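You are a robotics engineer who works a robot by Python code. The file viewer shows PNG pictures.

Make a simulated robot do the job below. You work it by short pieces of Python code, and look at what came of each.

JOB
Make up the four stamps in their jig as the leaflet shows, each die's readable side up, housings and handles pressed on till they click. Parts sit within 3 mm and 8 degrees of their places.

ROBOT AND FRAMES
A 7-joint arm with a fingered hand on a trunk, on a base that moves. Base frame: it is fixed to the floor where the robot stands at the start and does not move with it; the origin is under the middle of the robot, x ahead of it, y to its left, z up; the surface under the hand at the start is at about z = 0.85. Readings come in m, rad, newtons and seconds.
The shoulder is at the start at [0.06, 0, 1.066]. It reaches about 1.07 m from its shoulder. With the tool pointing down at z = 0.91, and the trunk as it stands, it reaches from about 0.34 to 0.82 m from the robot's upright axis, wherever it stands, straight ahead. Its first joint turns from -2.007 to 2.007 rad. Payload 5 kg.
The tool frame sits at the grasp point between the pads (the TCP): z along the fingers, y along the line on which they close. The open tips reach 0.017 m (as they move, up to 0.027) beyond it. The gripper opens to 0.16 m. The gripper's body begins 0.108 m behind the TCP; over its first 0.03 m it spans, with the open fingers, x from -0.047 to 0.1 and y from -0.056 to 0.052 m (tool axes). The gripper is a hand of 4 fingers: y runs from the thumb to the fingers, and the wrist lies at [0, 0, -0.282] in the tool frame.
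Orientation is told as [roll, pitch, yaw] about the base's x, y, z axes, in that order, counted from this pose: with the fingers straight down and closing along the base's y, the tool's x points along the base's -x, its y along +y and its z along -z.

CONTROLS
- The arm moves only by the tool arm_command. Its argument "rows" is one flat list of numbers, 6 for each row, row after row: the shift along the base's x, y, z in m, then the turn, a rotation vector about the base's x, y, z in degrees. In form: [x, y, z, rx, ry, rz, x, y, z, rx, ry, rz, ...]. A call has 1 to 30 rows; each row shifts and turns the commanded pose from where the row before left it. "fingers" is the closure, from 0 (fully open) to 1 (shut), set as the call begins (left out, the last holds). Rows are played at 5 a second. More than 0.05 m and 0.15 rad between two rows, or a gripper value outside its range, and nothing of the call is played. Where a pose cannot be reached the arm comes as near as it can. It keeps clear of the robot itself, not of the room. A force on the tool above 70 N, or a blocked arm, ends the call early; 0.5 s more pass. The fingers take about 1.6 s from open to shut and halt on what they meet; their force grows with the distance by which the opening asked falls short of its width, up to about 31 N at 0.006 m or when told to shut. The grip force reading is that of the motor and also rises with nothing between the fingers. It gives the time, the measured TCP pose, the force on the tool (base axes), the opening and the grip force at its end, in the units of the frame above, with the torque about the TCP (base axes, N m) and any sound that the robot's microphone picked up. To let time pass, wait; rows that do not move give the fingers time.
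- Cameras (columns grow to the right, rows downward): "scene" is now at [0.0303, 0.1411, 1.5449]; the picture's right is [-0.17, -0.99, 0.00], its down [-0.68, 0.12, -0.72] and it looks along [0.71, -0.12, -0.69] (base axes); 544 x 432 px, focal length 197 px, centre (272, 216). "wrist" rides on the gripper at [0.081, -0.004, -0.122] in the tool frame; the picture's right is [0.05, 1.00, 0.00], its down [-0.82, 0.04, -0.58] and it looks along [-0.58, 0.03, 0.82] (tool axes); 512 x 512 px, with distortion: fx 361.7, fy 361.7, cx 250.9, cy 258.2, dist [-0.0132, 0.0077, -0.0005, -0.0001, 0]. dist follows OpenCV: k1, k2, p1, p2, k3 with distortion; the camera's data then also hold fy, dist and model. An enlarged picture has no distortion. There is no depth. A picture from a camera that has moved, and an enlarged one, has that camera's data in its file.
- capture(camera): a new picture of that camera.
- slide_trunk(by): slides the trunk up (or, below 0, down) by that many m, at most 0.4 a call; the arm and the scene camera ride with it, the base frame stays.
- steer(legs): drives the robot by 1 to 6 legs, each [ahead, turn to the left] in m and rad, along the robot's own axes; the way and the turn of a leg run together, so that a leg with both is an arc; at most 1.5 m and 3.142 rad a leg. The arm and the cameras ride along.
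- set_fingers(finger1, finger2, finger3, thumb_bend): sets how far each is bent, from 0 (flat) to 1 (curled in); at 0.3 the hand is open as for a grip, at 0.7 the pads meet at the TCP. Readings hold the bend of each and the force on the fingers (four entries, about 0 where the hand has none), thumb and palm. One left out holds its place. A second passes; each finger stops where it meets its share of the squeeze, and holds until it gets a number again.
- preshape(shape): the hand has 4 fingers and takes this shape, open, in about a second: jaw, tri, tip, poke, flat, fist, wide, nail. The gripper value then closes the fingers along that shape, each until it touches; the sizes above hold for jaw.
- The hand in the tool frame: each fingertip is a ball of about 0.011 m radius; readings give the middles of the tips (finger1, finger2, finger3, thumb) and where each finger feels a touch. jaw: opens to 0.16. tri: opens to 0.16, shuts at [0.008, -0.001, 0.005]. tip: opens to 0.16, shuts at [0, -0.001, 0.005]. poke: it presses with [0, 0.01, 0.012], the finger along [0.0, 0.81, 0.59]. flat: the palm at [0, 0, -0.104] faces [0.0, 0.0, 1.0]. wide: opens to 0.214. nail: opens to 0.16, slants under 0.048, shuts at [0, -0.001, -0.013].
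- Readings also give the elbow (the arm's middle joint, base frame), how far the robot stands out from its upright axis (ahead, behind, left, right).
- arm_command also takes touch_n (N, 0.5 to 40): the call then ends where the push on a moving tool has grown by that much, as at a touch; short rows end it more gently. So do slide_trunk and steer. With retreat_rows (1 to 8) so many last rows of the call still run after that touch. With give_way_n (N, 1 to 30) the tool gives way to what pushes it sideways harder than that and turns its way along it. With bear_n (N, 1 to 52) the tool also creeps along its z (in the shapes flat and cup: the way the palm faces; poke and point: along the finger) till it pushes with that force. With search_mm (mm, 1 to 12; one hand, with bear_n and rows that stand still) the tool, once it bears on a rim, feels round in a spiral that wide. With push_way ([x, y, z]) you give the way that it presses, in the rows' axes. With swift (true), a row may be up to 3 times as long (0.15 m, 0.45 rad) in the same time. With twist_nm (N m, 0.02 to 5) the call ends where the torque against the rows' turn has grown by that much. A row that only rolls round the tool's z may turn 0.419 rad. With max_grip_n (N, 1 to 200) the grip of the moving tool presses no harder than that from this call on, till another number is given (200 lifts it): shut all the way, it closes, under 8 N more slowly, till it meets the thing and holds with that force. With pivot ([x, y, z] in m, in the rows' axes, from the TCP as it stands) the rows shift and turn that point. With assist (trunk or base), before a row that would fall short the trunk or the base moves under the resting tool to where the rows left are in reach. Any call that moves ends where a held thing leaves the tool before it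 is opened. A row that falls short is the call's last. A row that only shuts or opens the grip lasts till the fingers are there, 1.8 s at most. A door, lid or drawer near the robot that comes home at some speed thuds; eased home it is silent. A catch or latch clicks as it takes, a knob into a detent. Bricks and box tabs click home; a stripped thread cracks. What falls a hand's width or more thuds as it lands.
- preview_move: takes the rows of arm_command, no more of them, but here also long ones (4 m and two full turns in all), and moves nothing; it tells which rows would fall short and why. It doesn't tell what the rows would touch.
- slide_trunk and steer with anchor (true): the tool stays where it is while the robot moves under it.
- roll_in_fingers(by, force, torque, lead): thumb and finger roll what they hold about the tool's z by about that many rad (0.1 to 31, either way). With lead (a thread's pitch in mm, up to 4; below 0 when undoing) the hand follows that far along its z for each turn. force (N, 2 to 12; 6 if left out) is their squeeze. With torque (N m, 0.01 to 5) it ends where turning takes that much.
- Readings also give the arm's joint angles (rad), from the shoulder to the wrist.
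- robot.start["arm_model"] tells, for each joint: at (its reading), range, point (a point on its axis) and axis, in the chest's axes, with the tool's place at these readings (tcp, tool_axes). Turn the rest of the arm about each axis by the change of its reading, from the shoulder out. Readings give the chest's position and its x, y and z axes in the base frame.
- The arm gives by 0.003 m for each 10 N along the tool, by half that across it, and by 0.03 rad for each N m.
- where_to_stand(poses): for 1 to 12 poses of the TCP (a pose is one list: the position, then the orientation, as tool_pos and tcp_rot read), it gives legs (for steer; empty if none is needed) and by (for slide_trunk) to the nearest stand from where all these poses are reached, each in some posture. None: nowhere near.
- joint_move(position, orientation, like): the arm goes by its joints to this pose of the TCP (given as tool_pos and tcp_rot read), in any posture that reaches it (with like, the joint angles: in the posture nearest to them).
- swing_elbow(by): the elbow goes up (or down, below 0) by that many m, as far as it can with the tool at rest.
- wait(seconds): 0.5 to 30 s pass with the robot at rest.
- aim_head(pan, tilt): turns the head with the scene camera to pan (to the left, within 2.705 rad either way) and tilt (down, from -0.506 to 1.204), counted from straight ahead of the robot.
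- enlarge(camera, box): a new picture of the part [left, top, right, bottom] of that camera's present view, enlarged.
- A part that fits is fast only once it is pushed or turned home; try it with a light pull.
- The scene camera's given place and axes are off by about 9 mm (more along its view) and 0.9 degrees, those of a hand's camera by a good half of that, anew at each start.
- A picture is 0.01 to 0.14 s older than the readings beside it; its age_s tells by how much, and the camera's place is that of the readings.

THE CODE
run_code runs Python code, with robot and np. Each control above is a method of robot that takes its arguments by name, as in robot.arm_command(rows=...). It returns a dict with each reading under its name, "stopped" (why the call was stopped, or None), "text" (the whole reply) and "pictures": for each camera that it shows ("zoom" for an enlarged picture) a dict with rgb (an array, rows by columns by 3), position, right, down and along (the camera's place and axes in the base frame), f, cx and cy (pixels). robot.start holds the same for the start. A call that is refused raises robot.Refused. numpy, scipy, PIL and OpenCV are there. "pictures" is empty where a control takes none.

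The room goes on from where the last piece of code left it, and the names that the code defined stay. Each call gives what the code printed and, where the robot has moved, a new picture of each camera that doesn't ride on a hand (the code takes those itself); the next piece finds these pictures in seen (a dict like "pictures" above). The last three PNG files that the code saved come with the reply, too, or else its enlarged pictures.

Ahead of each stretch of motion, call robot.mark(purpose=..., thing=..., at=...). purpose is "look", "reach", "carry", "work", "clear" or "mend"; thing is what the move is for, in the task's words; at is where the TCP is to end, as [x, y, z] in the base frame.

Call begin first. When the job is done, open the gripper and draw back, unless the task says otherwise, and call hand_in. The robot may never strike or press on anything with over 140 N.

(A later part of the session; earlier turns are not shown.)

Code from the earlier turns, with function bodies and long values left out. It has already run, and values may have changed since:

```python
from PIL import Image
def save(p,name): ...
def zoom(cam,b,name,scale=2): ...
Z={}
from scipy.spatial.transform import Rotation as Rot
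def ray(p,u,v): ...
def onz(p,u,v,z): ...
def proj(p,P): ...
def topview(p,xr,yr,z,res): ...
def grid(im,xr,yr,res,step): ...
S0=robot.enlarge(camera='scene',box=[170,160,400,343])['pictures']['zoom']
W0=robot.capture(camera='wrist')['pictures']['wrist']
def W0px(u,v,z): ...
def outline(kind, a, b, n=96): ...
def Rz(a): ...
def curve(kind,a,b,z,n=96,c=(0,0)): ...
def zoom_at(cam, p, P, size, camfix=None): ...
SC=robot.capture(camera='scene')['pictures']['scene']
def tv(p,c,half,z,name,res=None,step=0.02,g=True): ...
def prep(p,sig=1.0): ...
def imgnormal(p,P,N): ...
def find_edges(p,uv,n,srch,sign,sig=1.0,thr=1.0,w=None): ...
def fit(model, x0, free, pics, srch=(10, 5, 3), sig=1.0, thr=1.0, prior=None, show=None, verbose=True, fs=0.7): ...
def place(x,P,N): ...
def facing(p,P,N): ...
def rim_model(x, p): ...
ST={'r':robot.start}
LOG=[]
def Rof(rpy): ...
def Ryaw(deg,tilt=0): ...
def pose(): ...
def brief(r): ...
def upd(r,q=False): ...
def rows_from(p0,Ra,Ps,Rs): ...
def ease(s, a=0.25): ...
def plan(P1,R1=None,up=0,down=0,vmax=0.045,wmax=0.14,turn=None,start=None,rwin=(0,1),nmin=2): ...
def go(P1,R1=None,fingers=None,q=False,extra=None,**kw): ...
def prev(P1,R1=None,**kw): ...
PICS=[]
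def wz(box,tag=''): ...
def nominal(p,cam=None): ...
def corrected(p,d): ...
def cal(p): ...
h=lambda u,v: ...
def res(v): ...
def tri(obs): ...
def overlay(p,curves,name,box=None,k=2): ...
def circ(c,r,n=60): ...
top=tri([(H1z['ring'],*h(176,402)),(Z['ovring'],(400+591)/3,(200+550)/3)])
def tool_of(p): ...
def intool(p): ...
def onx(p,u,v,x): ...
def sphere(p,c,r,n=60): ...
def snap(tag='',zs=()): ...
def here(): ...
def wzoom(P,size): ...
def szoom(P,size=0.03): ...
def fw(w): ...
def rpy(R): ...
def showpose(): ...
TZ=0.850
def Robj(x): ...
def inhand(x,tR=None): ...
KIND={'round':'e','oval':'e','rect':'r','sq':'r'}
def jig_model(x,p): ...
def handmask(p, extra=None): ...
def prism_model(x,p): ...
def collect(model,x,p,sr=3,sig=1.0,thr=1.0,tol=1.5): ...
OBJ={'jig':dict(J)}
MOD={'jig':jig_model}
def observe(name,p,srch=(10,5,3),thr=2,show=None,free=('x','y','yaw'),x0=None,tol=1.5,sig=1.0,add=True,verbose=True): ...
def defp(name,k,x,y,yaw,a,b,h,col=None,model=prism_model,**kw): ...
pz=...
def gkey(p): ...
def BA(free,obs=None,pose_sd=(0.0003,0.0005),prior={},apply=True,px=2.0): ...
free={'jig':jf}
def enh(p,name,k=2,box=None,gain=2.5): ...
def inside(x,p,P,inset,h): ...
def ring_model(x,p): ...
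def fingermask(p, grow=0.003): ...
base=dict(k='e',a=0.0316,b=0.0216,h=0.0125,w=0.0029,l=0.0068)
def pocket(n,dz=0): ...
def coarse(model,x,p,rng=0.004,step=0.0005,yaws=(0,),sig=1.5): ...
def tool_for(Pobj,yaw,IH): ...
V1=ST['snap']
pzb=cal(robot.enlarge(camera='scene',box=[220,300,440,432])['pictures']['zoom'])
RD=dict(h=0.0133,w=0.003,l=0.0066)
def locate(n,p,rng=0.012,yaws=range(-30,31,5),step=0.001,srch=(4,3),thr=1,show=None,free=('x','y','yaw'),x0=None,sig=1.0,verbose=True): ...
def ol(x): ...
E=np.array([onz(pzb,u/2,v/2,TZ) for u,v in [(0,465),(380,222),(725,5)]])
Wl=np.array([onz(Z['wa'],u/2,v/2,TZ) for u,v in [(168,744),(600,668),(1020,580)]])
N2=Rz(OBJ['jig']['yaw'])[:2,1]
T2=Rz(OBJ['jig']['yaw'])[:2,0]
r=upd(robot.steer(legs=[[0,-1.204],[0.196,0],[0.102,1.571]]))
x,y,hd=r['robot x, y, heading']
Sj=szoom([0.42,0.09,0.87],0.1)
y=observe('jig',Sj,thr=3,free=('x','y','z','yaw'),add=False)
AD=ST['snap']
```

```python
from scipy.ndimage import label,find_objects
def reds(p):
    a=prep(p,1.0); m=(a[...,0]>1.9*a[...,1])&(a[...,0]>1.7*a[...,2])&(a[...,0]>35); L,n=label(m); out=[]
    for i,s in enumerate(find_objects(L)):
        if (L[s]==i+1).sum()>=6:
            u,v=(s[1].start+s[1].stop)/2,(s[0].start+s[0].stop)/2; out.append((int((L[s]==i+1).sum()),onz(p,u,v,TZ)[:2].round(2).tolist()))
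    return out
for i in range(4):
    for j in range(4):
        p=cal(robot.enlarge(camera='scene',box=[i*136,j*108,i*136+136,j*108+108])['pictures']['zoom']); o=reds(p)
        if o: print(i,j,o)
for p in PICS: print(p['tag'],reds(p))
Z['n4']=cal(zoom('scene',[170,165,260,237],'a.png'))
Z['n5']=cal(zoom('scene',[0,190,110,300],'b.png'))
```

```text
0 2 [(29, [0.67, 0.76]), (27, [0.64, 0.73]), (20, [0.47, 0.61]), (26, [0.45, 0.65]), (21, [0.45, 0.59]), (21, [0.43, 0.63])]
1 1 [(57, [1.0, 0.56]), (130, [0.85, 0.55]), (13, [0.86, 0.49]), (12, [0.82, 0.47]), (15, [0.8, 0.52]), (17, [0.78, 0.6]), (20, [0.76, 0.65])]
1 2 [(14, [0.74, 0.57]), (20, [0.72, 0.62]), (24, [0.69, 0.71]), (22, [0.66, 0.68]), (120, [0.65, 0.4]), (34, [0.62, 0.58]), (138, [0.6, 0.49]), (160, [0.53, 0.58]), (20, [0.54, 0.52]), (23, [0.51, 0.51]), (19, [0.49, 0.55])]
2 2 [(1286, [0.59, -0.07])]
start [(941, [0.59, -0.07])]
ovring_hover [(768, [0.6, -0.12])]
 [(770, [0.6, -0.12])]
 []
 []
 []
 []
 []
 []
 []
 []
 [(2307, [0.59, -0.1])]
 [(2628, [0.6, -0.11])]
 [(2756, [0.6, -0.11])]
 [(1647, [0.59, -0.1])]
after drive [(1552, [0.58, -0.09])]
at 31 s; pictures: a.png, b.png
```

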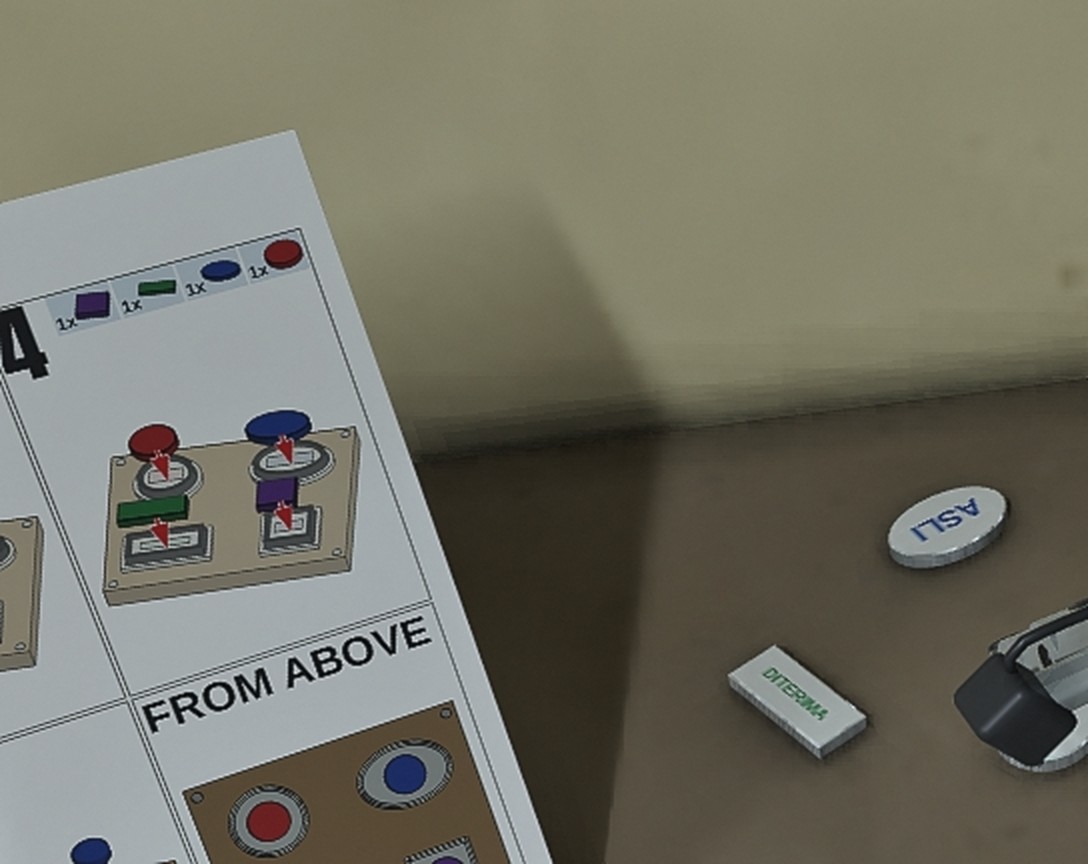

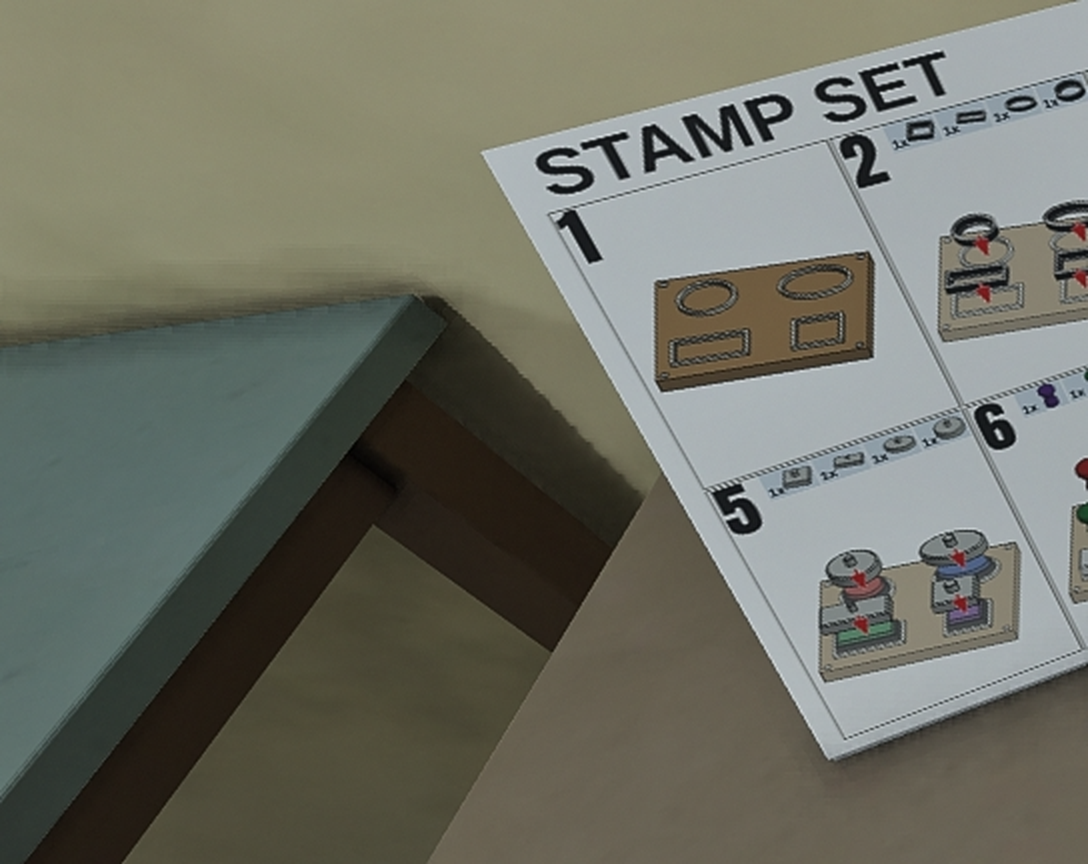

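```python
observe('jig',Sj,thr=3,free=('x','y','z','yaw'))
def add(n,p,**kw):
    y=locate(n,p,rng=0.006,yaws=(0,),verbose=False); return observe(n,p,srch=(3,),x0=y,tol=1.5,thr=1,**kw)
OBJ['die_rect'].update(h=0.006,x=0.7464,y=0.2174)
for n in ['pad_oval','pad_sq','h_rect','h_sq']: add(n,AD)
for n in ['h_rect','h_sq','h_oval']: add(n,Z['wa']); add(n,Z['n3'])
for n in ['die_rect','die_oval']: add(n,Z['n4'])
add('die_rect',Z['a']); add('h_round',Z['b'])
for n in ['h_round','die_sq','pad_rect','pad_sq']: add(n,szoom([OBJ[n]['x'],OBJ[n]['y'],TZ]))
for n in ['pad_rect','die_sq','pad_sq']: add(n,V1)
for n in ['h_rect','h_sq','h_oval','die_rect','h_round']: free[n]=['x','y','a','b','h']+(['yaw'] if n!='h_round' else [])
s=BA(free,pose_sd=(0.0005,0.0007))
for p in list(Z.values())+PICS: cal(p)
for n in ['ring_round','ring_rect','ring_sq']: OBJ[n]['h']=0.0128; OBJ[n]=locate(n,Z['wa'],rng=0.005,yaws=(0,))
HD={}
for n,obs in dict(red=[(Z['b'],*h(275,548)),(Z['wb'],*h(917,640))],blue=[(Z['wa'],*h(837,180)),(AD,366,325)],green=[(Z['b'],*h(882,163)),(AD,124,479)]).items():
    HD[n]=tri(obs); print(n,HD[n].round(4))
HD['purple']=top
```

```text
jig {'x': 0.4189, 'y': 0.0909, 'z': 0.8663, 'yaw': -1.204} n 588 med 0.18 inl 0.96
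pad_oval {'x': 0.6595, 'y': 0.013, 'yaw': 0.4923} n 55 med 0.12 inl 0.96
pad_sq {'x': 0.6411, 'y': -0.1568, 'yaw': -0.7408} n 64 med 0.21 inl 1.0
h_rect {'x': 0.846, 'y': -0.1915, 'yaw': 0.5} n 96 med 0.44 inl 0.98
h_sq {'x': 0.958, 'y': -0.2487, 'yaw': 0.6575} n 78 med 0.54 inl 0.92
h_rect {'x': 0.8435, 'y': -0.1903, 'yaw': 0.4981} n 96 med 0.15 inl 1.0
h_rect {'x': 0.8453, 'y': -0.1912, 'yaw': 0.4975} n 96 med 0.12 inl 1.0
h_sq {'x': 0.9543, 'y': -0.246, 'yaw': 0.6779} n 96 med 0.21 inl 1.0
h_sq {'x': 0.9566, 'y': -0.247, 'yaw': 0.6745} n 96 med 0.22 inl 0.99
h_oval {'x': 0.9461, 'y': -0.1321, 'yaw': -0.9114} n 89 med 0.24 inl 1.0
h_oval {'x': 0.9483, 'y': -0.1329, 'yaw': -0.9357} n 89 med 0.16 inl 1.0
die_rect {'x': 0.7472, 'y': 0.217, 'yaw': 0.9727} n 94 med 0.28 inl 0.94
die_oval {'x': 0.8581, 'y': 0.1839, 'yaw': -0.7104} n 85 med 0.12 inl 0.98
die_rect {'x': 0.7464, 'y': 0.2174, 'yaw': 0.975} n 89 med 0.19 inl 0.99
h_round {'x': 0.6105, 'y': -0.2948} n 88 med 0.13 inl 0.99
h_round {'x': 0.6117, 'y': -0.2955} n 86 med 0.09 inl 0.98
die_sq {'x': 0.5702, 'y': -0.2043, 'yaw': -0.3415} n 80 med 0.2 inl 1.0
pad_rect {'x': 0.4822, 'y': -0.1106, 'yaw': 0.1043} n 64 med 0.2 inl 1.0
pad_sq {'x': 0.6415, 'y': -0.1554, 'yaw': -0.7248} n 64 med 0.23 inl 1.0
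pad_rect {'x': 0.4828, 'y': -0.1108, 'yaw': 0.0939} n 64 med 0.48 inl 1.0
die_sq {'x': 0.5708, 'y': -0.204, 'yaw': -0.3324} n 83 med 0.31 inl 0.96
pad_sq {'x': 0.642, 'y': -0.1563, 'yaw': -0.7379} n 64 med 0.17 inl 1.0
wrist [ 2.2  0.8 -0.2 -6.1  9.2 10.1] sd [0.5 0.4 0.5 0.7 0.9 1. ]
scene [-11.3   4.9   8.   -7.2  -5.1   2.1] sd [1.  0.8 1.  0.8 1.  0.9]
jig {'x': 0.4187, 'y': 0.0919, 'z': 0.8665, 'yaw': -1.2027, 'rh': 0.0056, 'c': 0.0014, 'w': 0.0047, 'A': 0.1051, 'B': 0.09, 'pu': -0.0002, 'pv': 0.0007, 'roundu': -0.0554, 'roundv': 0.0457, 'rounda': 0.0244, 'roundb': 0.0243, 'ovala': 0.0324, 'ovalb': 0.0224, 'rectu': -0.0525, 'rectv': -0.0465, 'recta': 0.0335, 'rectb': 0.0165, 'squ': 0.0548, 'sqv': -0.0465, 'sqa': 0.0215, 'sqb': 0.0215}
pad_rect {'x': 0.4824, 'y': -0.1098, 'a': 0.0288, 'b': 0.0117, 'h': 0.0075, 'yaw': 0.1065}
pad_sq {'x': 0.6417, 'y': -0.1548, 'a': 0.0163, 'b': 0.0162, 'h': 0.0084, 'yaw': -0.7295}
pad_oval {'x': 0.6595, 'y': 0.0147, 'a': 0.0276, 'b': 0.0178, 'h': 0.0076, 'yaw': 0.4728}
die_sq {'x': 0.5707, 'y': -0.2037, 'a': 0.0171, 'b': 0.0171, 'h': 0.0062, 'yaw': -0.3386}
die_round {'x': 0.7497, 'y': 0.1178, 'a': 0.0203, 'b': 0.0199, 'h': 0.0063}
die_oval {'x': 0.8593, 'y': 0.1859, 'a': 0.0279, 'b': 0.0182, 'h': 0.0061, 'yaw': -0.7122}
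h_rect {'x': 0.847, 'y': -0.1903, 'a': 0.0363, 'b': 0.0196, 'h': 0.0126, 'yaw': 0.4985}
h_sq {'x': 0.9587, 'y': -0.2463, 'a': 0.0244, 'b': 0.0248, 'h': 0.0126, 'yaw': 0.6733}
h_oval {'x': 0.9502, 'y': -0.1317, 'a': 0.0354, 'b': 0.0255, 'h': 0.0129, 'yaw': -0.9164}
die_rect {'x': 0.7486, 'y': 0.2192, 'a': 0.029, 'b': 0.012, 'h': 0.0052, 'yaw': 0.9759}
h_round {'x': 0.6124, 'y': -0.2951, 'a': 0.0271, 'b': 0.0272, 'h': 0.0135}
rms [0.25, 0.28, 0.28, 0.38, 0.81, 0.77, 1.26, 0.58, 0.41, 0.39, 0.27, 0.29, 0.65, 0.4, 0.32, 0.56, 0.42, 0.59, 0.37, 0.18, 0.29, 0.49, 0.35, 0.31, 0.43, 0.31, 0.3, 0.5, 0.34, 0.41, 0.42, 0.58, 0.62, 0.3, 0.27, 0.34, 0.39, 0.46, 0.35, 0.35, 0.34, 0.28, 0.32, 0.35, 0.27, 0.22, 0.33, 0.57, 0.7, 0.33]
pose dev [[0.4, -0.3, -0.0, 0.2, 0.8, -0.6], [-0.2, -0.2, -0.2, -0.0, -0.1, 0.1], [-0.1, -0.2, -0.1, 0.0, -0.1, 0.0], [-0.1, 1.4, -0.3, -1.2, -0.7, 0.6], [-0.7, -0.1, 0.3, 0.3, -0.5, 0.1], [0.3, -0.1, 0.3, 0.3, 0.5, -0.0], [0.3, -0.4, 0.0, 0.3, 0.2, -0.1]]
ring_round {'x': 0.9452, 'y': 0.0} n 156 med 0.35 inl 0.9
ring_rect {'x': 0.8297, 'y': -0.0215, 'yaw': -1.963} n 158 med 0.32 inl 0.92
ring_sq {'x': 1.0573, 'y': -0.2999, 'yaw': 0.0546} n 145 med 0.34 inl 0.98
red [ 0.5708 -0.0706  0.8978]
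blue [ 0.7402 -0.0348  0.894 ]
green [ 0.7437 -0.3891  0.8932]
at 31 s; pictures: 129_zoom.png, 131_zoom.png, 133_zoom.png
```

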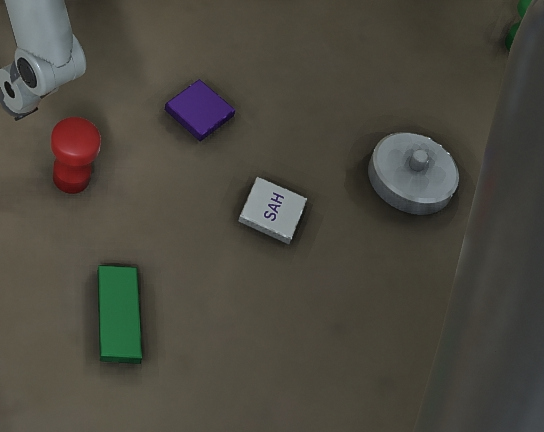

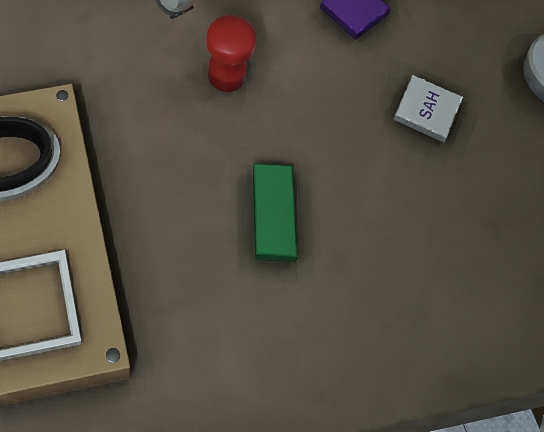

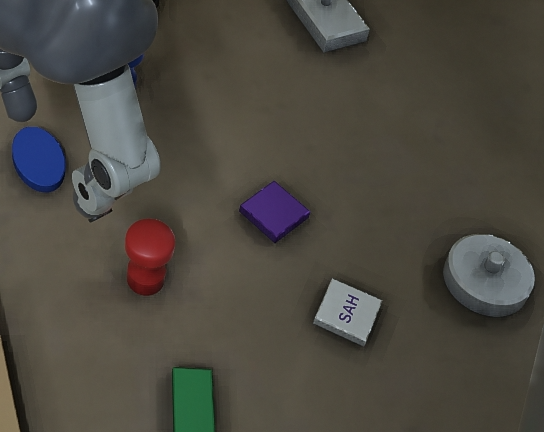

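```python
SN=cal(robot.capture(camera='scene')['pictures']['scene']); cal(SC)
L_=[tri([(SC,*a),(SN,*b)]) for a,b in [((124.5,311),(105,286.5)),((226,240),(217.5,243.5)),((191,177),(194,176.5)),((57,237),(62,209))]]
print('leaflet',np.round(L_,3))
def onwall(p,u,v,n=0.96): o,d=ray(p,u,v); return o+d*(n-o[:2]@N2)/(d[:2]@N2)
print('rail',onwall(SN,220,108).round(3),onwall(SN,220,120).round(3))
LF=np.array(L_)
def hand_spheres(w,idle=0.123):
    S=[]; hw=w/2; d=hw-0.033
    def chain(P,rs):
        for i in range(len(P)-1):
            for s in np.linspace(0,1,5): S.append(np.r_[np.array(P[i])*(1-s)+np.array(P[i+1])*s,rs[i]*(1-s)+rs[i+1]*s])
    chain([(0,hw+0.011,0.0065),(0,hw+0.023,-0.02),(0,0.064+0.6*d,-0.057),(0,0.035,-0.105)],[0.011,0.0125,0.013,0.014])
    chain([(0,-hw-0.013,0.004),(0,-hw-0.019,-0.024),(0,-0.064-0.6*d,-0.055),(0,-0.035,-0.105)],[0.013,0.014,0.015,0.016])
    for x in (-0.03,0.03):
        if idle>0.1: chain([(x,0.124,-0.013),(x,0.115,-0.04),(x,0.085,-0.07),(x,0.035,-0.105)],[0.011,0.0125,0.013,0.014])
        else: chain([(x,idle,0.007),(x,idle+0.012,-0.02),(x,0.064+0.6*(idle-0.044),-0.057),(x,0.035,-0.105)],[0.011,0.0125,0.013,0.014])
    S+=[[0,0,-0.15,0.062],[0.085,0,-0.128,0.024],[-0.055,0.01,-0.15,0.025],[0,0,-0.22,0.045],[0,0,-0.28,0.065]]
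    return np.array(S,float)
def sd_prism(P,x,h):
    L=(P-[x['x'],x['y'],x['z']])@Rz(x['yaw']); a,b=x['a'],x['b']
    if x['k']=='r': q=np.abs(L[:,:2])-[a,b]; d=np.linalg.norm(np.maximum(q,0),axis=1)+np.minimum(q.max(1),0)
    else: k0=np.hypot(L[:,0]/a,L[:,1]/b)+1e-9; k1=np.hypot(L[:,0]/a**2,L[:,1]/b**2)+1e-9; d=k0*(k0-1)/k1
    dz=L[:,2]-h; return np.hypot(np.maximum(d,0),np.maximum(dz,0))+np.minimum(np.maximum(d,dz),0)
def clear(T,R,w,skip=(),idle=0.123,top=4,ret=False):
    S=hand_spheres(w,idle); P=S[:,:3]@R.T+T; r=S[:,3]; out={}
    for n,x in OBJ.items():
        if n in skip: continue
        if n=='jig': out[n]=(sd_prism(P,dict(x,k='r',a=x['A'],b=x['B']),0)-r).min(); continue
        out[n]=(sd_prism(P,x,x['h'])-r).min()
        if n.startswith('h_'): out[n]=min(out[n],(sd_prism(P,dict(x,k='e',a=0.006,b=0.006),x['h']+0.011)-r).min())
    for n,c in HD.items():
        if n not in skip: out['handle '+n]=(sd_prism(P,dict(k='e',x=c[0],y=c[1],z=0,yaw=0,a=0.0165,b=0.0165),c[2]+0.002)-r).min()
    out['wall']=(0.958-np.where((P[:,2]+r>1.04)&(P[:,2]-r<1.2),0.025,0)-P[:,:2]@N2-r).min()
    G=np.array([LF[0]*(1-a)*(1-b)+LF[1]*a*(1-b)+LF[2]*a*b+LF[3]*(1-a)*b for a in np.linspace(0,1,60) for b in np.linspace(0,1,30)])
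    out['leaflet']=(np.linalg.norm(P[:,None]-G[None],axis=2).min(1)-r).min()-0.003
    o=sorted(out.items(),key=lambda k:k[1])
    if ret: return o
    print('clear:',', '.join(f'{n} {d*1000:.0f}' for n,d in o[:top]))
def xyz(n,dz=0): x=OBJ[n]; return np.array([x['x'],x['y'],x['z']+dz])
for n,yaw,tilt,w in [('ring_rect',-112.5,0,0.045),('ring_round',-69,0,0.06),('ring_round',15,12,0.06),('ring_round',21,15,0.06),('ring_sq',3,22,0.055),('ring_sq',3,27,0.055)]:
    R=Ryaw(yaw,tilt); T=xyz(n,0.013)-R@[0,0,0.0055]; print(n,yaw,tilt,'z axis',R[:,2].round(2),end=' '); clear(T,R,w,skip=[n]); prev(T,R,down=0.06)
```

```text
leaflet [[0.361 0.595 0.856]
 [0.622 0.265 0.845]
 [0.743 0.357 1.106]
 [0.482 0.684 1.115]]
rail [0.923 0.276 1.307] [0.92  0.283 1.264]
ring_rect -112.5 0 z axis [ 0.  0. -1.] clear: h_oval 8, ring_round 16, handle blue 25, wall 70
10 rows every row is in reach
fingertips at the last pose, as now bent (base frame): [[0.956, -0.042, 0.882], [0.868, -0.038, 0.861], [0.934, -0.098, 0.883], [0.791, -0.006, 0.864]]
ring_round -69 0 z axis [ 0.  0. -1.] clear: wall -59, ring_rect 38, h_oval 75, handle blue 119
11 rows every row is in reach
fingertips at the last pose, as now bent (base frame): [[1.05, 0.071, 0.882], [0.984, 0.014, 0.861], [1.073, 0.016, 0.883], [0.906, -0.017, 0.864]]
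ring_round 15 12 z axis [ 0.2   0.05 -0.98] clear: wall 3, die_oval 42, h_oval 42, ring_rect 74
12 rows every row is in reach
fingertips at the last pose, as now bent (base frame): [[0.882, 0.109, 0.876], [0.936, 0.039, 0.861], [0.938, 0.126, 0.889], [0.957, -0.042, 0.864]]
ring_round 21 15 z axis [ 0.24  0.09 -0.97] clear: wall 13, h_oval 44, die_oval 48, ring_rect 68
12 rows every row is in reach
fingertips at the last pose, as now bent (base frame): [[0.87, 0.102, 0.874], [0.932, 0.038, 0.861], [0.923, 0.124, 0.89], [0.961, -0.041, 0.864]]
ring_sq 3 22 z axis [ 0.37  0.02 -0.93] clear: wall 9, h_oval 35, h_sq 45, h_rect 109
15 rows every row is in reach
fingertips at the last pose, as now bent (base frame): [[1.016, -0.18, 0.869], [1.056, -0.26, 0.861], [1.072, -0.175, 0.893], [1.06, -0.344, 0.864]]
ring_sq 3 27 z axis [ 0.45  0.02 -0.89] clear: wall 12, h_oval 33, h_sq 40, h_rect 105
15 rows every row is in reach
fingertips at the last pose, as now bent (base frame): [[1.016, -0.18, 0.867], [1.057, -0.26, 0.862], [1.069, -0.175, 0.895], [1.06, -0.344, 0.864]]
at 31 s; pictures: scene
```

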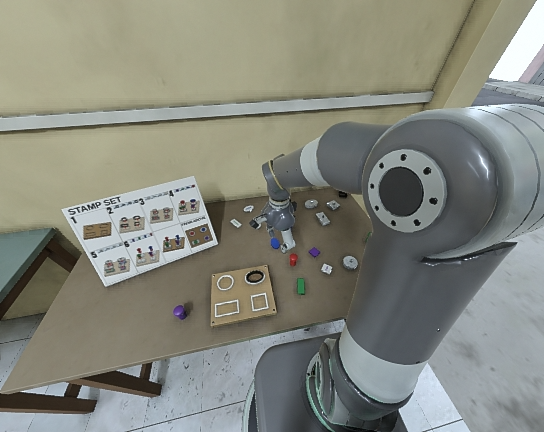

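```python
import inspect
def clear(T,R,w,skip=(),idle=0.123,top=4,ret=False,held=None):
    S=hand_spheres(w,idle)
    if held is not None: S=np.r_[S,held]
    P=S[:,:3]@R.T+T; r=S[:,3]; out={}
    for n,x in OBJ.items():
        if n in skip: continue
        if n=='jig': out[n]=(sd_prism(P,dict(x,k='r',a=x['A'],b=x['B']),0)-r).min(); continue
        out[n]=(sd_prism(P,x,x['h'])-r).min()
        if n.startswith('h_'): out[n]=min(out[n],(sd_prism(P,dict(x,k='e',a=0.006,b=0.006),x['h']+0.011)-r).min())
    for n,c in HD.items():
        if n not in skip: out['handle '+n]=(sd_prism(P,dict(k='e',x=c[0],y=c[1],z=0,yaw=0,a=0.0165,b=0.0165),c[2]+0.002)-r).min()
    out['wall']=(0.958-np.where(P[:,2]+r>1.25,0.03,0)-P[:,:2]@N2-r).min()
    out['leaflet']=(LT.query(P)[0]-r).min()-0.003
    o=sorted(out.items(),key=lambda k:k[1])
    if ret: return o
    print('clear:',', '.join(f'{n} {d*1000:.0f}' for n,d in o[:top]))
from scipy.spatial import cKDTree
LT=cKDTree(np.array([LF[0]*(1-a)*(1-b)+LF[1]*a*(1-b)+LF[2]*a*b+LF[3]*(1-a)*b for a in np.linspace(0,1,90) for b in np.linspace(0,1,60)]))
def now():
    t,R=here(); t2,R2=pose(); return (t+t2)/2,R
def pathclear(rows,w,skip=(),held=None,idle=0.123):
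    t,R=now(); best={}
    for q in np.reshape(rows,(-1,6)):
        for k in range(3):
            t=t+q[:3]/3; R=Rot.from_rotvec(np.radians(q[3:])/3).as_matrix()@R
            for n,d in clear(t,R,w,skip,idle,ret=True,held=held)[:3]: best[n]=min(best.get(n,9),d)
    o=sorted(best.items(),key=lambda k:k[1]); print(len(rows)//6,'rows, path clear:',', '.join(f'{n} {d*1000:.0f}' for n,d in o[:3])); return o[0][1]
def move(P,R,w=None,skip=(),held=None,need=0.004,pre=(),extra=None,q=False,idle=0.123,**kw):
    t,Ra=now(); pre=list(pre)
    for d in np.reshape(pre,(-1,6)): t=t+d[:3]
    rows,Ps=plan(P,R,start=(t,Ra),**kw); rows=[float(a) for a in pre]+rows
    c=pathclear(rows,max(w or 0,ST['r']['width'] if w is None else 0),skip,held,idle)
    if c<need: raise RuntimeError('too close')
    pv=robot.preview_move(rows=rows[:180])['text']
    if not pv.startswith('every row'): print(pv); raise RuntimeError('reach')
    e=dict(extra or {})
    if w is not None: e['fingers']=fw(w)
    for i in range(0,len(rows),180):
        r=upd(robot.arm_command(rows=rows[i:i+180],**e),q)
        if r['stopped']: break
    return r
def brief(r):
    print(' '.join(f"{k}={r.get(k)}" for k in ['time_s','tool_pos','tcp_rot','ft_force','width','finger_force','finger forces']),'STOP:' if r.get('stopped') else '',(r.get('stopped') or '')[:70])
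    for l in r['text'].split('\n'):
        k=l.split(':')[0]
        if k not in ['time_s','tool_pos','tcp_rot','ft_force','ft_torque','width','finger_force','shape','bend','finger forces','fingertips','joint angles','elbow','trunk travel left (down, up)','robot x, y, heading','stands out','chest position','chest axes','head pan, tilt',"joints allow a turn about the tool's z of"] and l!=r.get('stopped'): print('   >',l)
def measure(n,size=0.05,show='a.png',rng=0.006,yaws=range(-6,7,2),free=('x','y','yaw'),srch=(5,3)):
    z=wzoom(xyz(n,OBJ[n]['h']/2),size); fingermask(z); old=OBJ[n]
    y=locate(n,z,rng=rng,step=0.0005,yaws=yaws,srch=srch,thr=0.7,show=show,free=free)
    # take half of the camera's pose noise out
    t,_=here(); t2,_=pose(); y['x']+=(t2[0]-t[0])/2; y['y']+=(t2[1]-t[1])/2
    print('  shift mm',np.round(1000*np.array([y['x']-old['x'],y['y']-old['y']]),1),'deg',round(np.degrees(y['yaw']-old['yaw']),1)); OBJ[n]=y; ST['z']=z; return y
OBJ['ring_oval']=dict(base,x=pocket('oval')[0],y=pocket('oval')[1],z=pocket('oval')[2],yaw=OBJ['jig']['yaw']); MOD['ring_oval']=ring_model
n='ring_rect'; R=Ryaw(np.degrees(OBJ[n]['yaw']))
robot.mark(purpose='reach',thing='rectangular ring',at=xyz(n,0.02).tolist())
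move(xyz(n,0.05),R,w=0.045,down=0.07)
measure(n); save(ST['snap'],'b.png')
```

```text
10 rows, path clear: ring_rect 25, handle blue 27, h_oval 39
time_s=33.9 tool_pos=[0.8308, -0.0212, 0.8998] tcp_rot=[-0.002, 0.0, -1.967] ft_force=[0.4, -1.1, 0.0] width=0.0459 finger_force=0.2 finger forces=[0.0, 0.0, 0.0, 0.1, 0.0, 0.0]  
ring_rect {'x': 0.8342, 'y': -0.0203, 'yaw': -1.9546} n 166 med 0.5 inl 0.87
  shift mm [4.6 1.5] deg 0.5
at 34 s; pictures: scene, a.png, b.png
```

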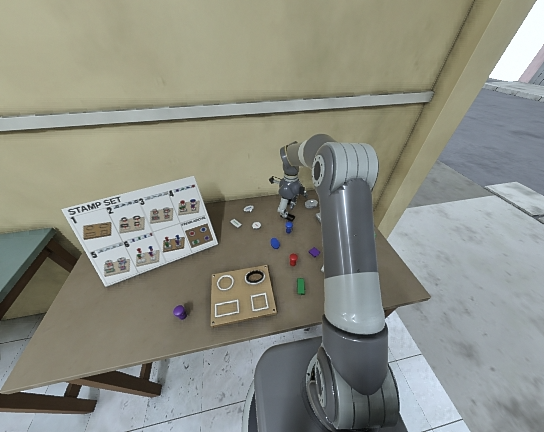

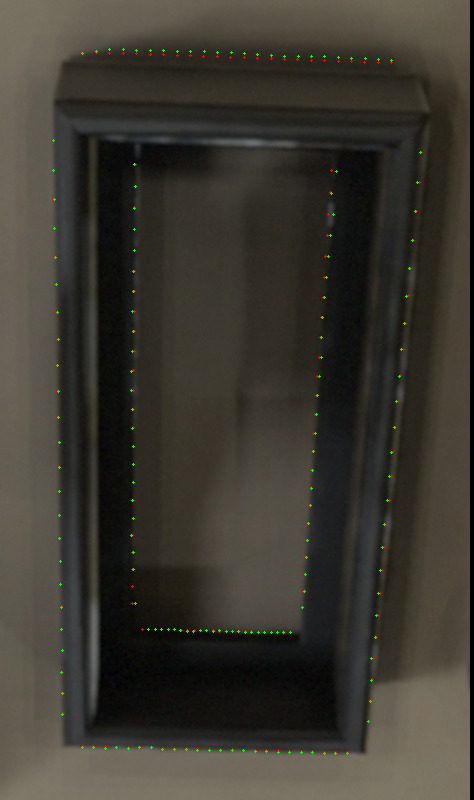

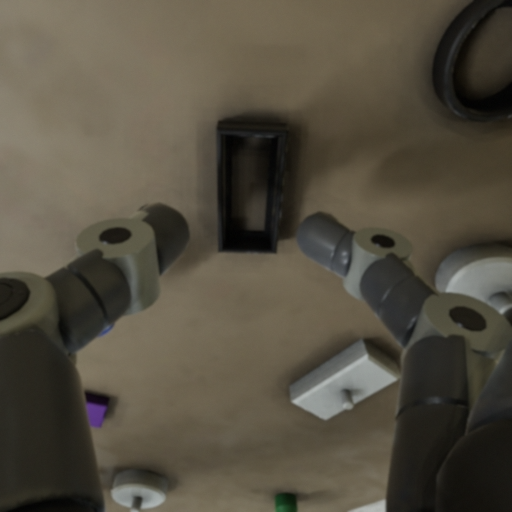

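```python
OBJ[n]['x']-=0.0002; OBJ[n]['y']-=0.0004
R=Ryaw(np.degrees(OBJ[n]['yaw']))
move(xyz(n,0.0198),R,skip=[n],down=0.015,vmax=0.012)
print(now()[0])
r=upd(robot.arm_command(rows=[0]*6,fingers=1.0,max_grip_n=7)); print(r['fingertips'])
GR={n:dict(t=now(),obj=dict(OBJ[n]))}
z=wzoom(xyz(n,0.007),0.05); save(z,'a.png')
```

```text
4 rows, path clear: h_oval 10, ring_round 16, handle blue 29
time_s=34.9 tool_pos=[0.8346, -0.0204, 0.869] tcp_rot=[0.0, 0.002, -1.958] ft_force=[0.0, -1.0, 0.8] width=0.0459 finger_force=0.1 finger forces=[0.0, 0.0, 0.0, 0.0, 0.0, 0.0]  
[ 0.83445195 -0.02020777  0.86920524]
time_s=36.6 tool_pos=[0.8347, -0.0207, 0.8693] tcp_rot=[0.002, -0.002, -1.95] ft_force=[0.8, -0.3, 0.3] width=0.0293 finger_force=6.8 finger forces=[0.1, 5.6, 0.1, 0.0, 5.6, 0.0]  
   > mean force: [-0.08, 0.2, 0.36]
   > touch: [-, [-0.0002, 0.0151, 0.006], -, [0.0005, -0.0161, 0.0066]]
[[0.0303, 0.1115, -0.005], [-0.0002, 0.0224, 0.0061], [-0.0298, 0.1124, -0.0047], [0.0004, -0.0261, 0.0047]]
at 37 s; pictures: scene, a.png
```

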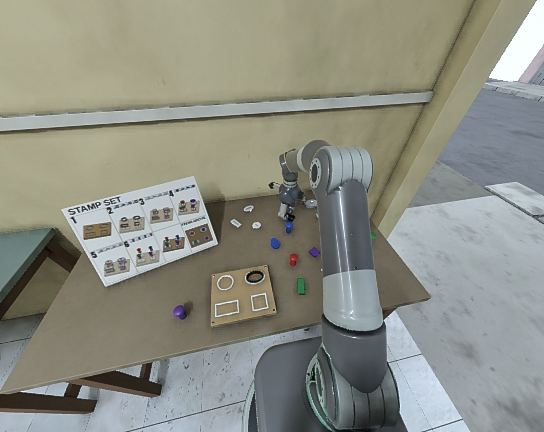

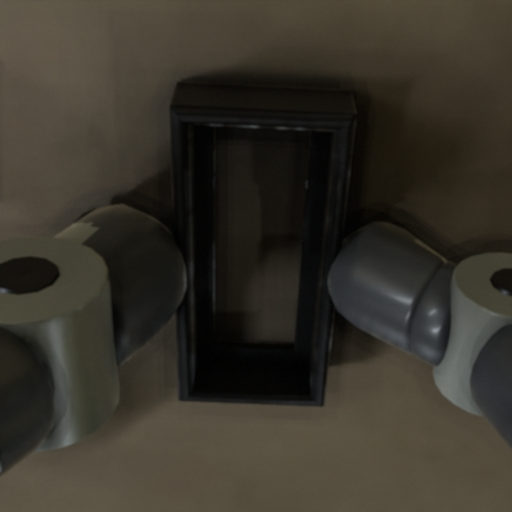

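```python
_hs=hand_spheres
def hand_spheres(w,idle=0.123):
    S=_hs(w,idle)
    if idle>0.1: S=np.r_[S,[[0.03,0.112,-0.005,0.011],[-0.03,0.112,-0.005,0.011]]]
    return S
def ih_from(n,tR=None):
    t,R=tR or now(); x=OBJ[n]; return R.T@(xyz(n)-t),R.T@Robj(x)
def held_spheres(n,IH):
    x=OBJ[n]; P=curve(x['k'],x['a']-0.003,x['b']-0.003,0.003,16)[0]; return np.c_[P@IH[1].T+IH[0],np.full(len(P),0.0035)]
def pose_from(IH,tR=None):
    t,R=tR or now(); o=t+R@IH[0]; Ro=R@IH[1]; yaw=np.arctan2(Ro[1,0],Ro[0,0]); rv=Rot.from_matrix(Ro@Rz(-yaw)).as_rotvec()
    return dict(x=o[0],y=o[1],z=o[2],yaw=yaw,rx=rv[0],ry=rv[1])
LIFT=[0,0,0.004,0,0,0, 0,0,0.012,0,0,0]
def carry(n,Pbot,yaw,up=0.09,down=0.06,turn=None,**kw):
    IH=ST['IH']; T,R=tool_for(Pbot,yaw,IH)
    return move(T,R,skip=[n],held=held_spheres(n,IH),pre=LIFT,up=up,down=down,turn=turn,need=kw.pop('need',0.002),rwin=kw.pop('rwin',(0.1,0.9)),**kw)
def shifted(p,d):
    q=dict(p); q['position']=p['position']+d; return q
def register(ps,show=None):
    # shift of the wrist pictures that puts the jig where the model has it
    t,_=here(); t2,_=pose(); dz=(t2[2]-t[2])/2; qs=[shifted(p,[0,0,dz]) for p in ps]; j=dict(OBJ['jig'],inner=False,use=ST.get('use',KIND))
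    y=fit(jig_model,j,['x','y'],qs,srch=(8,4,2),thr=3,show=show,verbose=False); d=np.array([j['x']-y['x'],j['y']-y['y'],dz])
    print('register mm',(d*1000).round(1),'n',y['_n'],'med',round(y['_med'],2),'| read-cam',((t2-t)*1000).round(1)); return d
def sight(n,pk,scene=True,size=0.05,zsd=0.0007,show='a.png',model=None,srch=(8,4,3),tsd=0.05):
    IH=ST['IH']; x0=dict(OBJ[n],**pose_from(IH)); c=np.array([x0['x'],x0['y'],x0['z']+x0['h']/2])
    z=fingermask(wzoom(c,size)); full=fingermask(ST['snap']); d=register([z,full]); zq=shifted(z,d); t,R=here(); t=t+d
    x0=dict(OBJ[n],**pose_from(IH,(t,R))); M=model or MOD[n]
    x1=coarse(M,x0,zq,0.004,0.0005,(-4,-2,0,2,4) if x0['k']=='r' or abs(x0['a']-x0['b'])>0.001 else (0,))
    fr=['x','y','z','rx','ry']+(['yaw'] if x0['k']=='r' or abs(x0['a']-x0['b'])>0.001 else [])
    pr={'z':(x0['z'],zsd/5),'rx':(x0['rx'],tsd/5),'ry':(x0['ry'],tsd/5)}
    y=fit(M,x1,fr,[zq],srch=srch,thr=1,prior=pr,show=None if scene else show); pics=[zq]
    if scene:
        s=szoom(c); s['reading']=LOG[-1]; fingermask(s); pics.append(s); y=fit(M,y,fr,pics,srch=(3,2),thr=1,prior=pr,show=show)
    ST['IH']=inhand(y,(t,R)); ST['pics']=pics; ST['d']=d
    e=np.array([pk[0]-y['x'],pk[1]-y['y']]); dyaw=(OBJ['jig']['yaw']-y['yaw']+np.pi/4)%(np.pi/2)-np.pi/4
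    print('to go mm',(e*1000).round(1),'yaw',round(np.degrees(dyaw),1),'tilt',np.degrees([y['rx'],y['ry']]).round(1),'bottom over floor',round((y['z']-pk[2])*1000,1))
    ST['y']=y; return e,dyaw,y
YJ=OBJ['jig']['yaw']; ST['IH']=ih_from(n); print(ST['IH'][0])
pk=pocket('rect')
robot.mark(purpose='carry',thing='rectangular ring',at=(pk+[0,0,0.022]).tolist())
carry(n,pk+[0,0,0.012],YJ)
e,dyaw,y=sight(n,pk); save(ST['snap'],'b.png')
```

```text
[ 0.00058915 -0.00055334  0.0190814 ]
16 rows, path clear: h_oval 6, ring_round 6, jig 11
time_s=40.5 tool_pos=[0.3556, 0.1241, 0.898] tcp_rot=[0.005, 0.0, -1.203] ft_force=[0.1, -0.5, -0.9] width=0.0289 finger_force=7.0 finger forces=[0.0, 5.6, 0.0, 0.1, 5.4, 0.0]  
   > touch: [-, [-0.0003, 0.015, 0.0062], -, [0.0003, -0.0161, 0.0072]]
register mm [-1.4  0.1  0.3] n 280 med 0.23 | read-cam [-0.7  0.6  0.5]
{'x': 0.355, 'y': 0.1236, 'z': 0.8777, 'rx': 0.0216, 'ry': -0.0339, 'yaw': -1.2013} n 149 med 0.44 inl 0.84
{'x': 0.3548, 'y': 0.124, 'z': 0.8783, 'rx': 0.0248, 'ry': -0.0272, 'yaw': -1.2014} n 195 med 0.56 inl 0.93
in hand [ 0.4 -0.1 19.4] rot [ 1.7  0.8 -0.1]
to go mm [1.7 0.1] yaw -0.1 tilt [ 1.4 -1.6] bottom over floor 11.8
at 40 s; pictures: scene, a.png, b.png
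```

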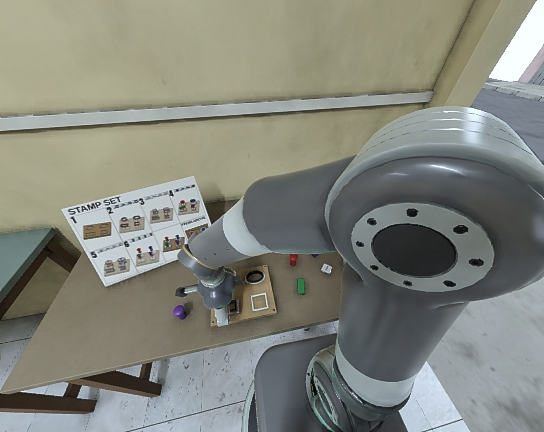

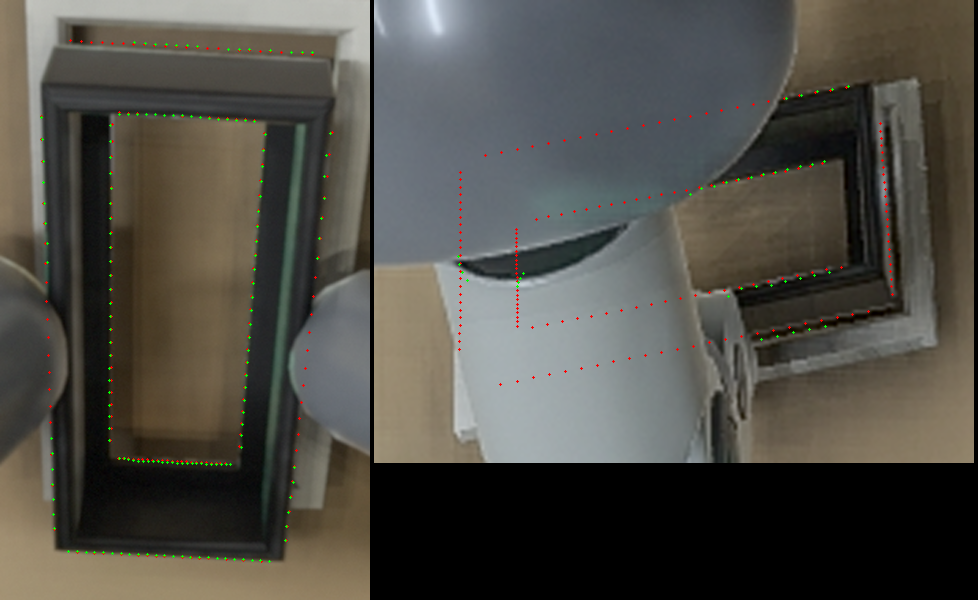

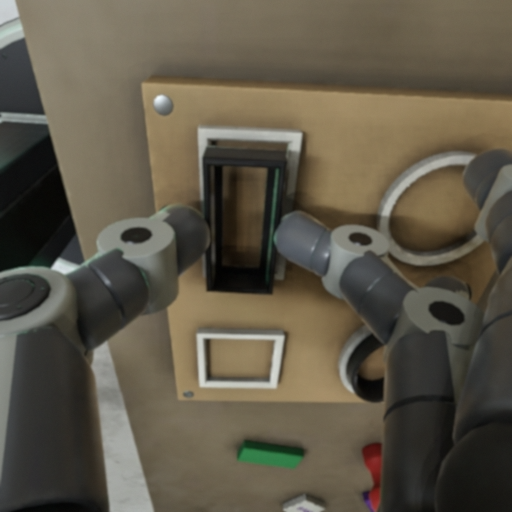

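```python
def lower(e,dyaw,depth,touch=2.0,first=0.002,**kw):
    rows=[e[0],e[1],-first,0,0,np.degrees(dyaw)]; d=depth-first
    while d>1e-6:
        s=min(d,0.003 if d>0.007 else 0.002); rows+=[0,0,-s,0,0,0]; d-=s
    r=upd(robot.arm_command(rows=[float(a) for a in rows],touch_n=touch,**kw)); x=pose_from(ST['IH']); print('part at',{k:round(float(v),4) for k,v in x.items()}); return r
r=lower(e,dyaw,0.0125)
z=wzoom(pk+[0,0,0.008],0.05); save(z,'a.png')
```

```text
time_s=41.9 tool_pos=[0.3578, 0.1256, 0.8903] tcp_rot=[0.005, 0.0, -1.203] ft_force=[0.3, -0.1, 0.2] width=0.0294 finger_force=6.8 finger forces=[0.0, 5.9, 0.0, 0.0, 5.6, 0.0] STOP: stopped in row 5: the force on the tool changed by as much as was aske
   > touch: [-, [-0.0001, 0.0147, 0.0057], -, [-0.0001, -0.0164, 0.007]]
part at {'x': 0.358, 'y': 0.1254, 'z': 0.8708, 'yaw': -1.2033, 'rx': 0.0256, 'ry': -0.025}
at 42 s; pictures: scene, a.png
```

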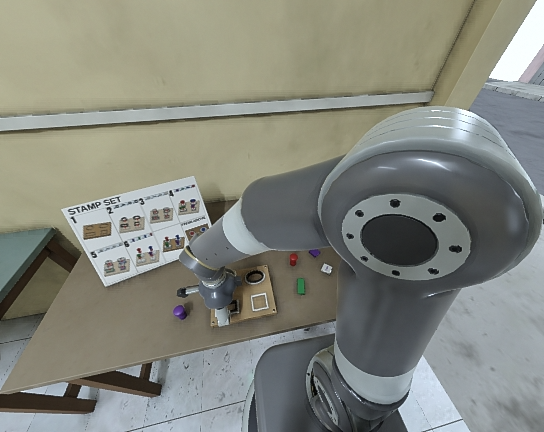

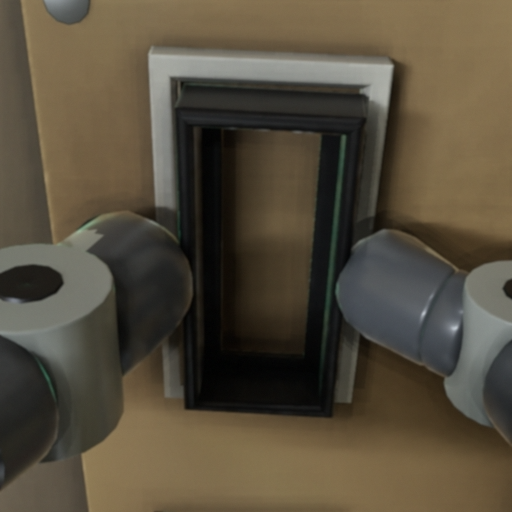

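```python
e,dyaw,y=sight(n,pk); enh(ST['pics'][1],'b.png',k=4,box=(160,120,390,310),gain=1.4)
```

```text
register mm [-1.4 -0.1  0. ] n 250 med 0.3 | read-cam [-0.7  1.2  0.1]
{'x': 0.3563, 'y': 0.1262, 'z': 0.8734, 'rx': 0.0564, 'ry': -0.0287, 'yaw': -1.2037} n 161 med 0.35 inl 0.78
{'x': 0.3567, 'y': 0.1252, 'z': 0.8718, 'rx': 0.0438, 'ry': -0.0479, 'yaw': -1.2022} n 216 med 0.55 inl 0.93
in hand [ 1.  -0.2 18.5] rot [3.3 1.3 0. ]
to go mm [-0.2 -1.1] yaw -0.0 tilt [ 2.5 -2.7] bottom over floor 5.3
at 42 s; pictures: a.png, b.png
```

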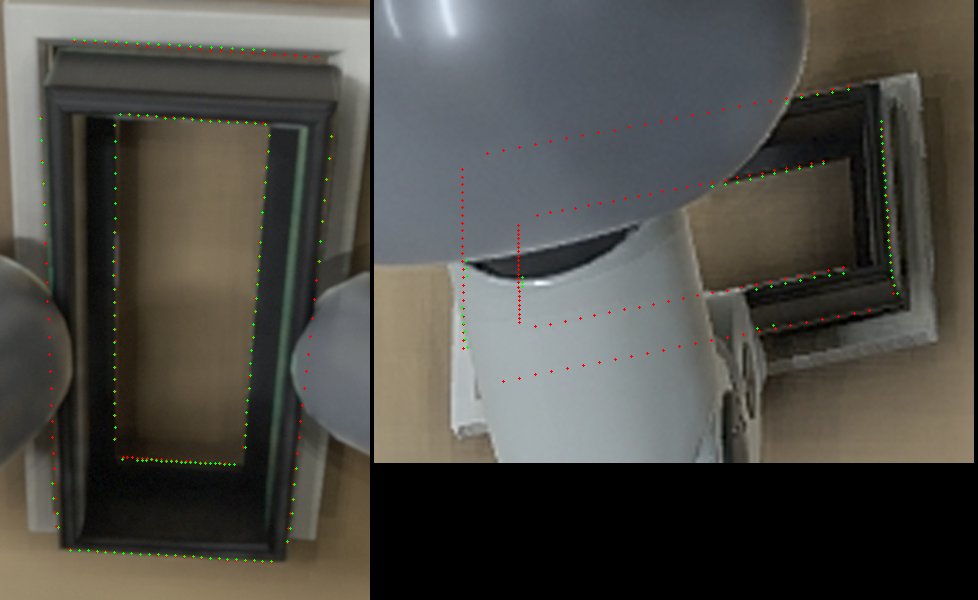

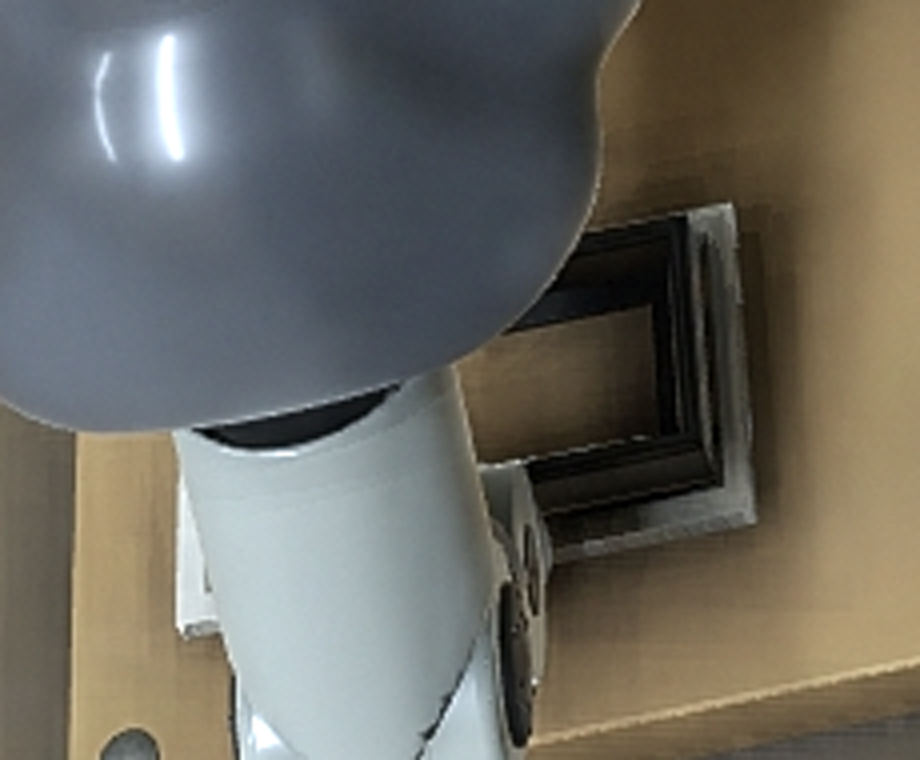

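```python
r=upd(robot.arm_command(rows=[0,-0.0003,-0.001,0,0,0]+[0,0,-0.001,0,0,0]*3,touch_n=2.5)); print(now()[0],r['ft_torque'])
z=wzoom(pk+[0,0,0.008],0.05); save(z,'a.png')
```

```text
time_s=43.3 tool_pos=[0.3584, 0.1244, 0.8876] tcp_rot=[0.006, 0.0, -1.203] ft_force=[0.2, -0.3, 2.3] width=0.0271 finger_force=7.2 finger forces=[0.1, 8.3, 0.0, 0.0, 5.4, 0.0] STOP: stopped in row 4: the force on the tool changed by as much as was aske
   > touch: [-, [0.0, 0.0168, 0.0092], -, [0.0013, -0.0164, 0.007]]
[0.35836744 0.12396799 0.88870529] [-0.01, -0.05, -0.01]
at 43 s; pictures: scene, a.png
```

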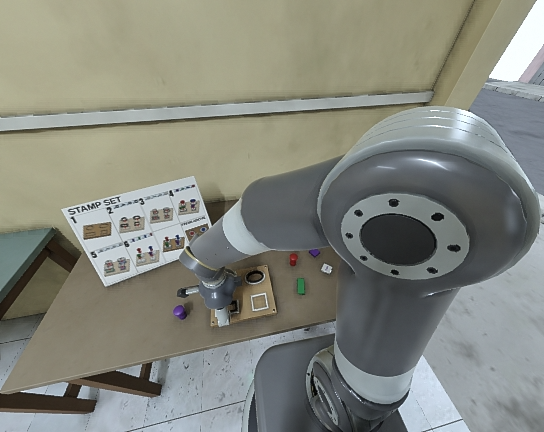

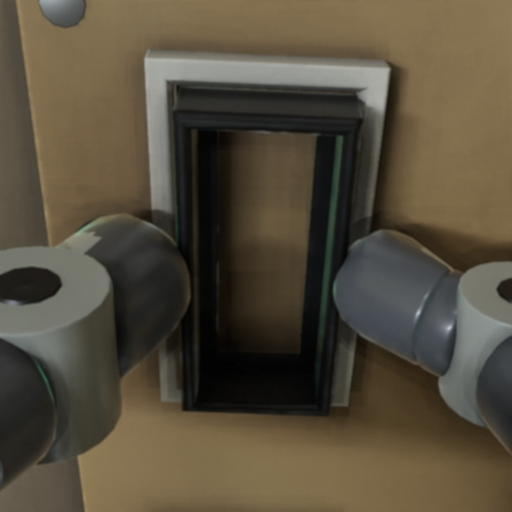

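```python
def seat(n,pk,dz=0):
    OBJ[n].update(x=pk[0],y=pk[1],z=pk[2]+dz,yaw=YJ); OBJ[n].pop('rx',None); OBJ[n].pop('ry',None)
def release(thing,w,rise=0.03,still=2):
    t,R=now(); robot.mark(purpose='clear',thing=thing,at=(t+[0,0,rise]).tolist())
    rows=[0]*6*still+[0,0,rise*0.15,0,0,0, 0,0,rise*0.4,0,0,0, 0,0,rise*0.45,0,0,0]
    return upd(robot.arm_command(rows=rows,fingers=fw(w)))
def grasp_T(n,R,hc=0.0135): return xyz(n,hc)-R@[0,0,0.0055]
seat(n,pk)
for m in ['ring_round']:
    OBJ[m]['x']+=0.005; OBJ[m]['y']+=0.001
OBJ['ring_sq']['x']+=0.006
release('rectangular ring',0.06)
n='ring_round'; R=Ryaw(21,15); T=grasp_T(n,R)
robot.mark(purpose='reach',thing='round ring',at=T.tolist())
move(T+[-0.004,-0.002,0.03],R,w=0.06,up=0.05,down=0.08,rwin=(0,0.8))
measure(n); save(ST['snap'],'b.png')
Sj=szoom([0.42,0.09,0.87],0.1); Image.fromarray(Sj['rgb']).resize((1088,864),Image.LANCZOS).save('c.png')
```

```text
time_s=45.8 tool_pos=[0.3572, 0.124, 0.9191] tcp_rot=[0.005, 0.002, -1.203] ft_force=[-0.5, -0.2, -0.3] width=0.0603 finger_force=0.0 finger forces=[0.0, 0.1, 0.1, 0.0, 0.1, 0.0]  
17 rows, path clear: ring_round 24, ring_rect 31, jig 35
time_s=49.7 tool_pos=[0.9451, -0.0013, 0.8973] tcp_rot=[0.003, -0.259, 0.364] ft_force=[0.0, 0.0, 0.9] width=0.0603 finger_force=0.1 finger forces=[0.1, 0.0, 0.1, 0.1, 0.0, 0.0]  
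ring_round {'x': 0.9496, 'y': -0.0019} n 143 med 1.03 inl 0.64
  shift mm [-0.2 -1.9] deg 0.0
at 50 s; pictures: scene, a.png, b.png, c.png
```

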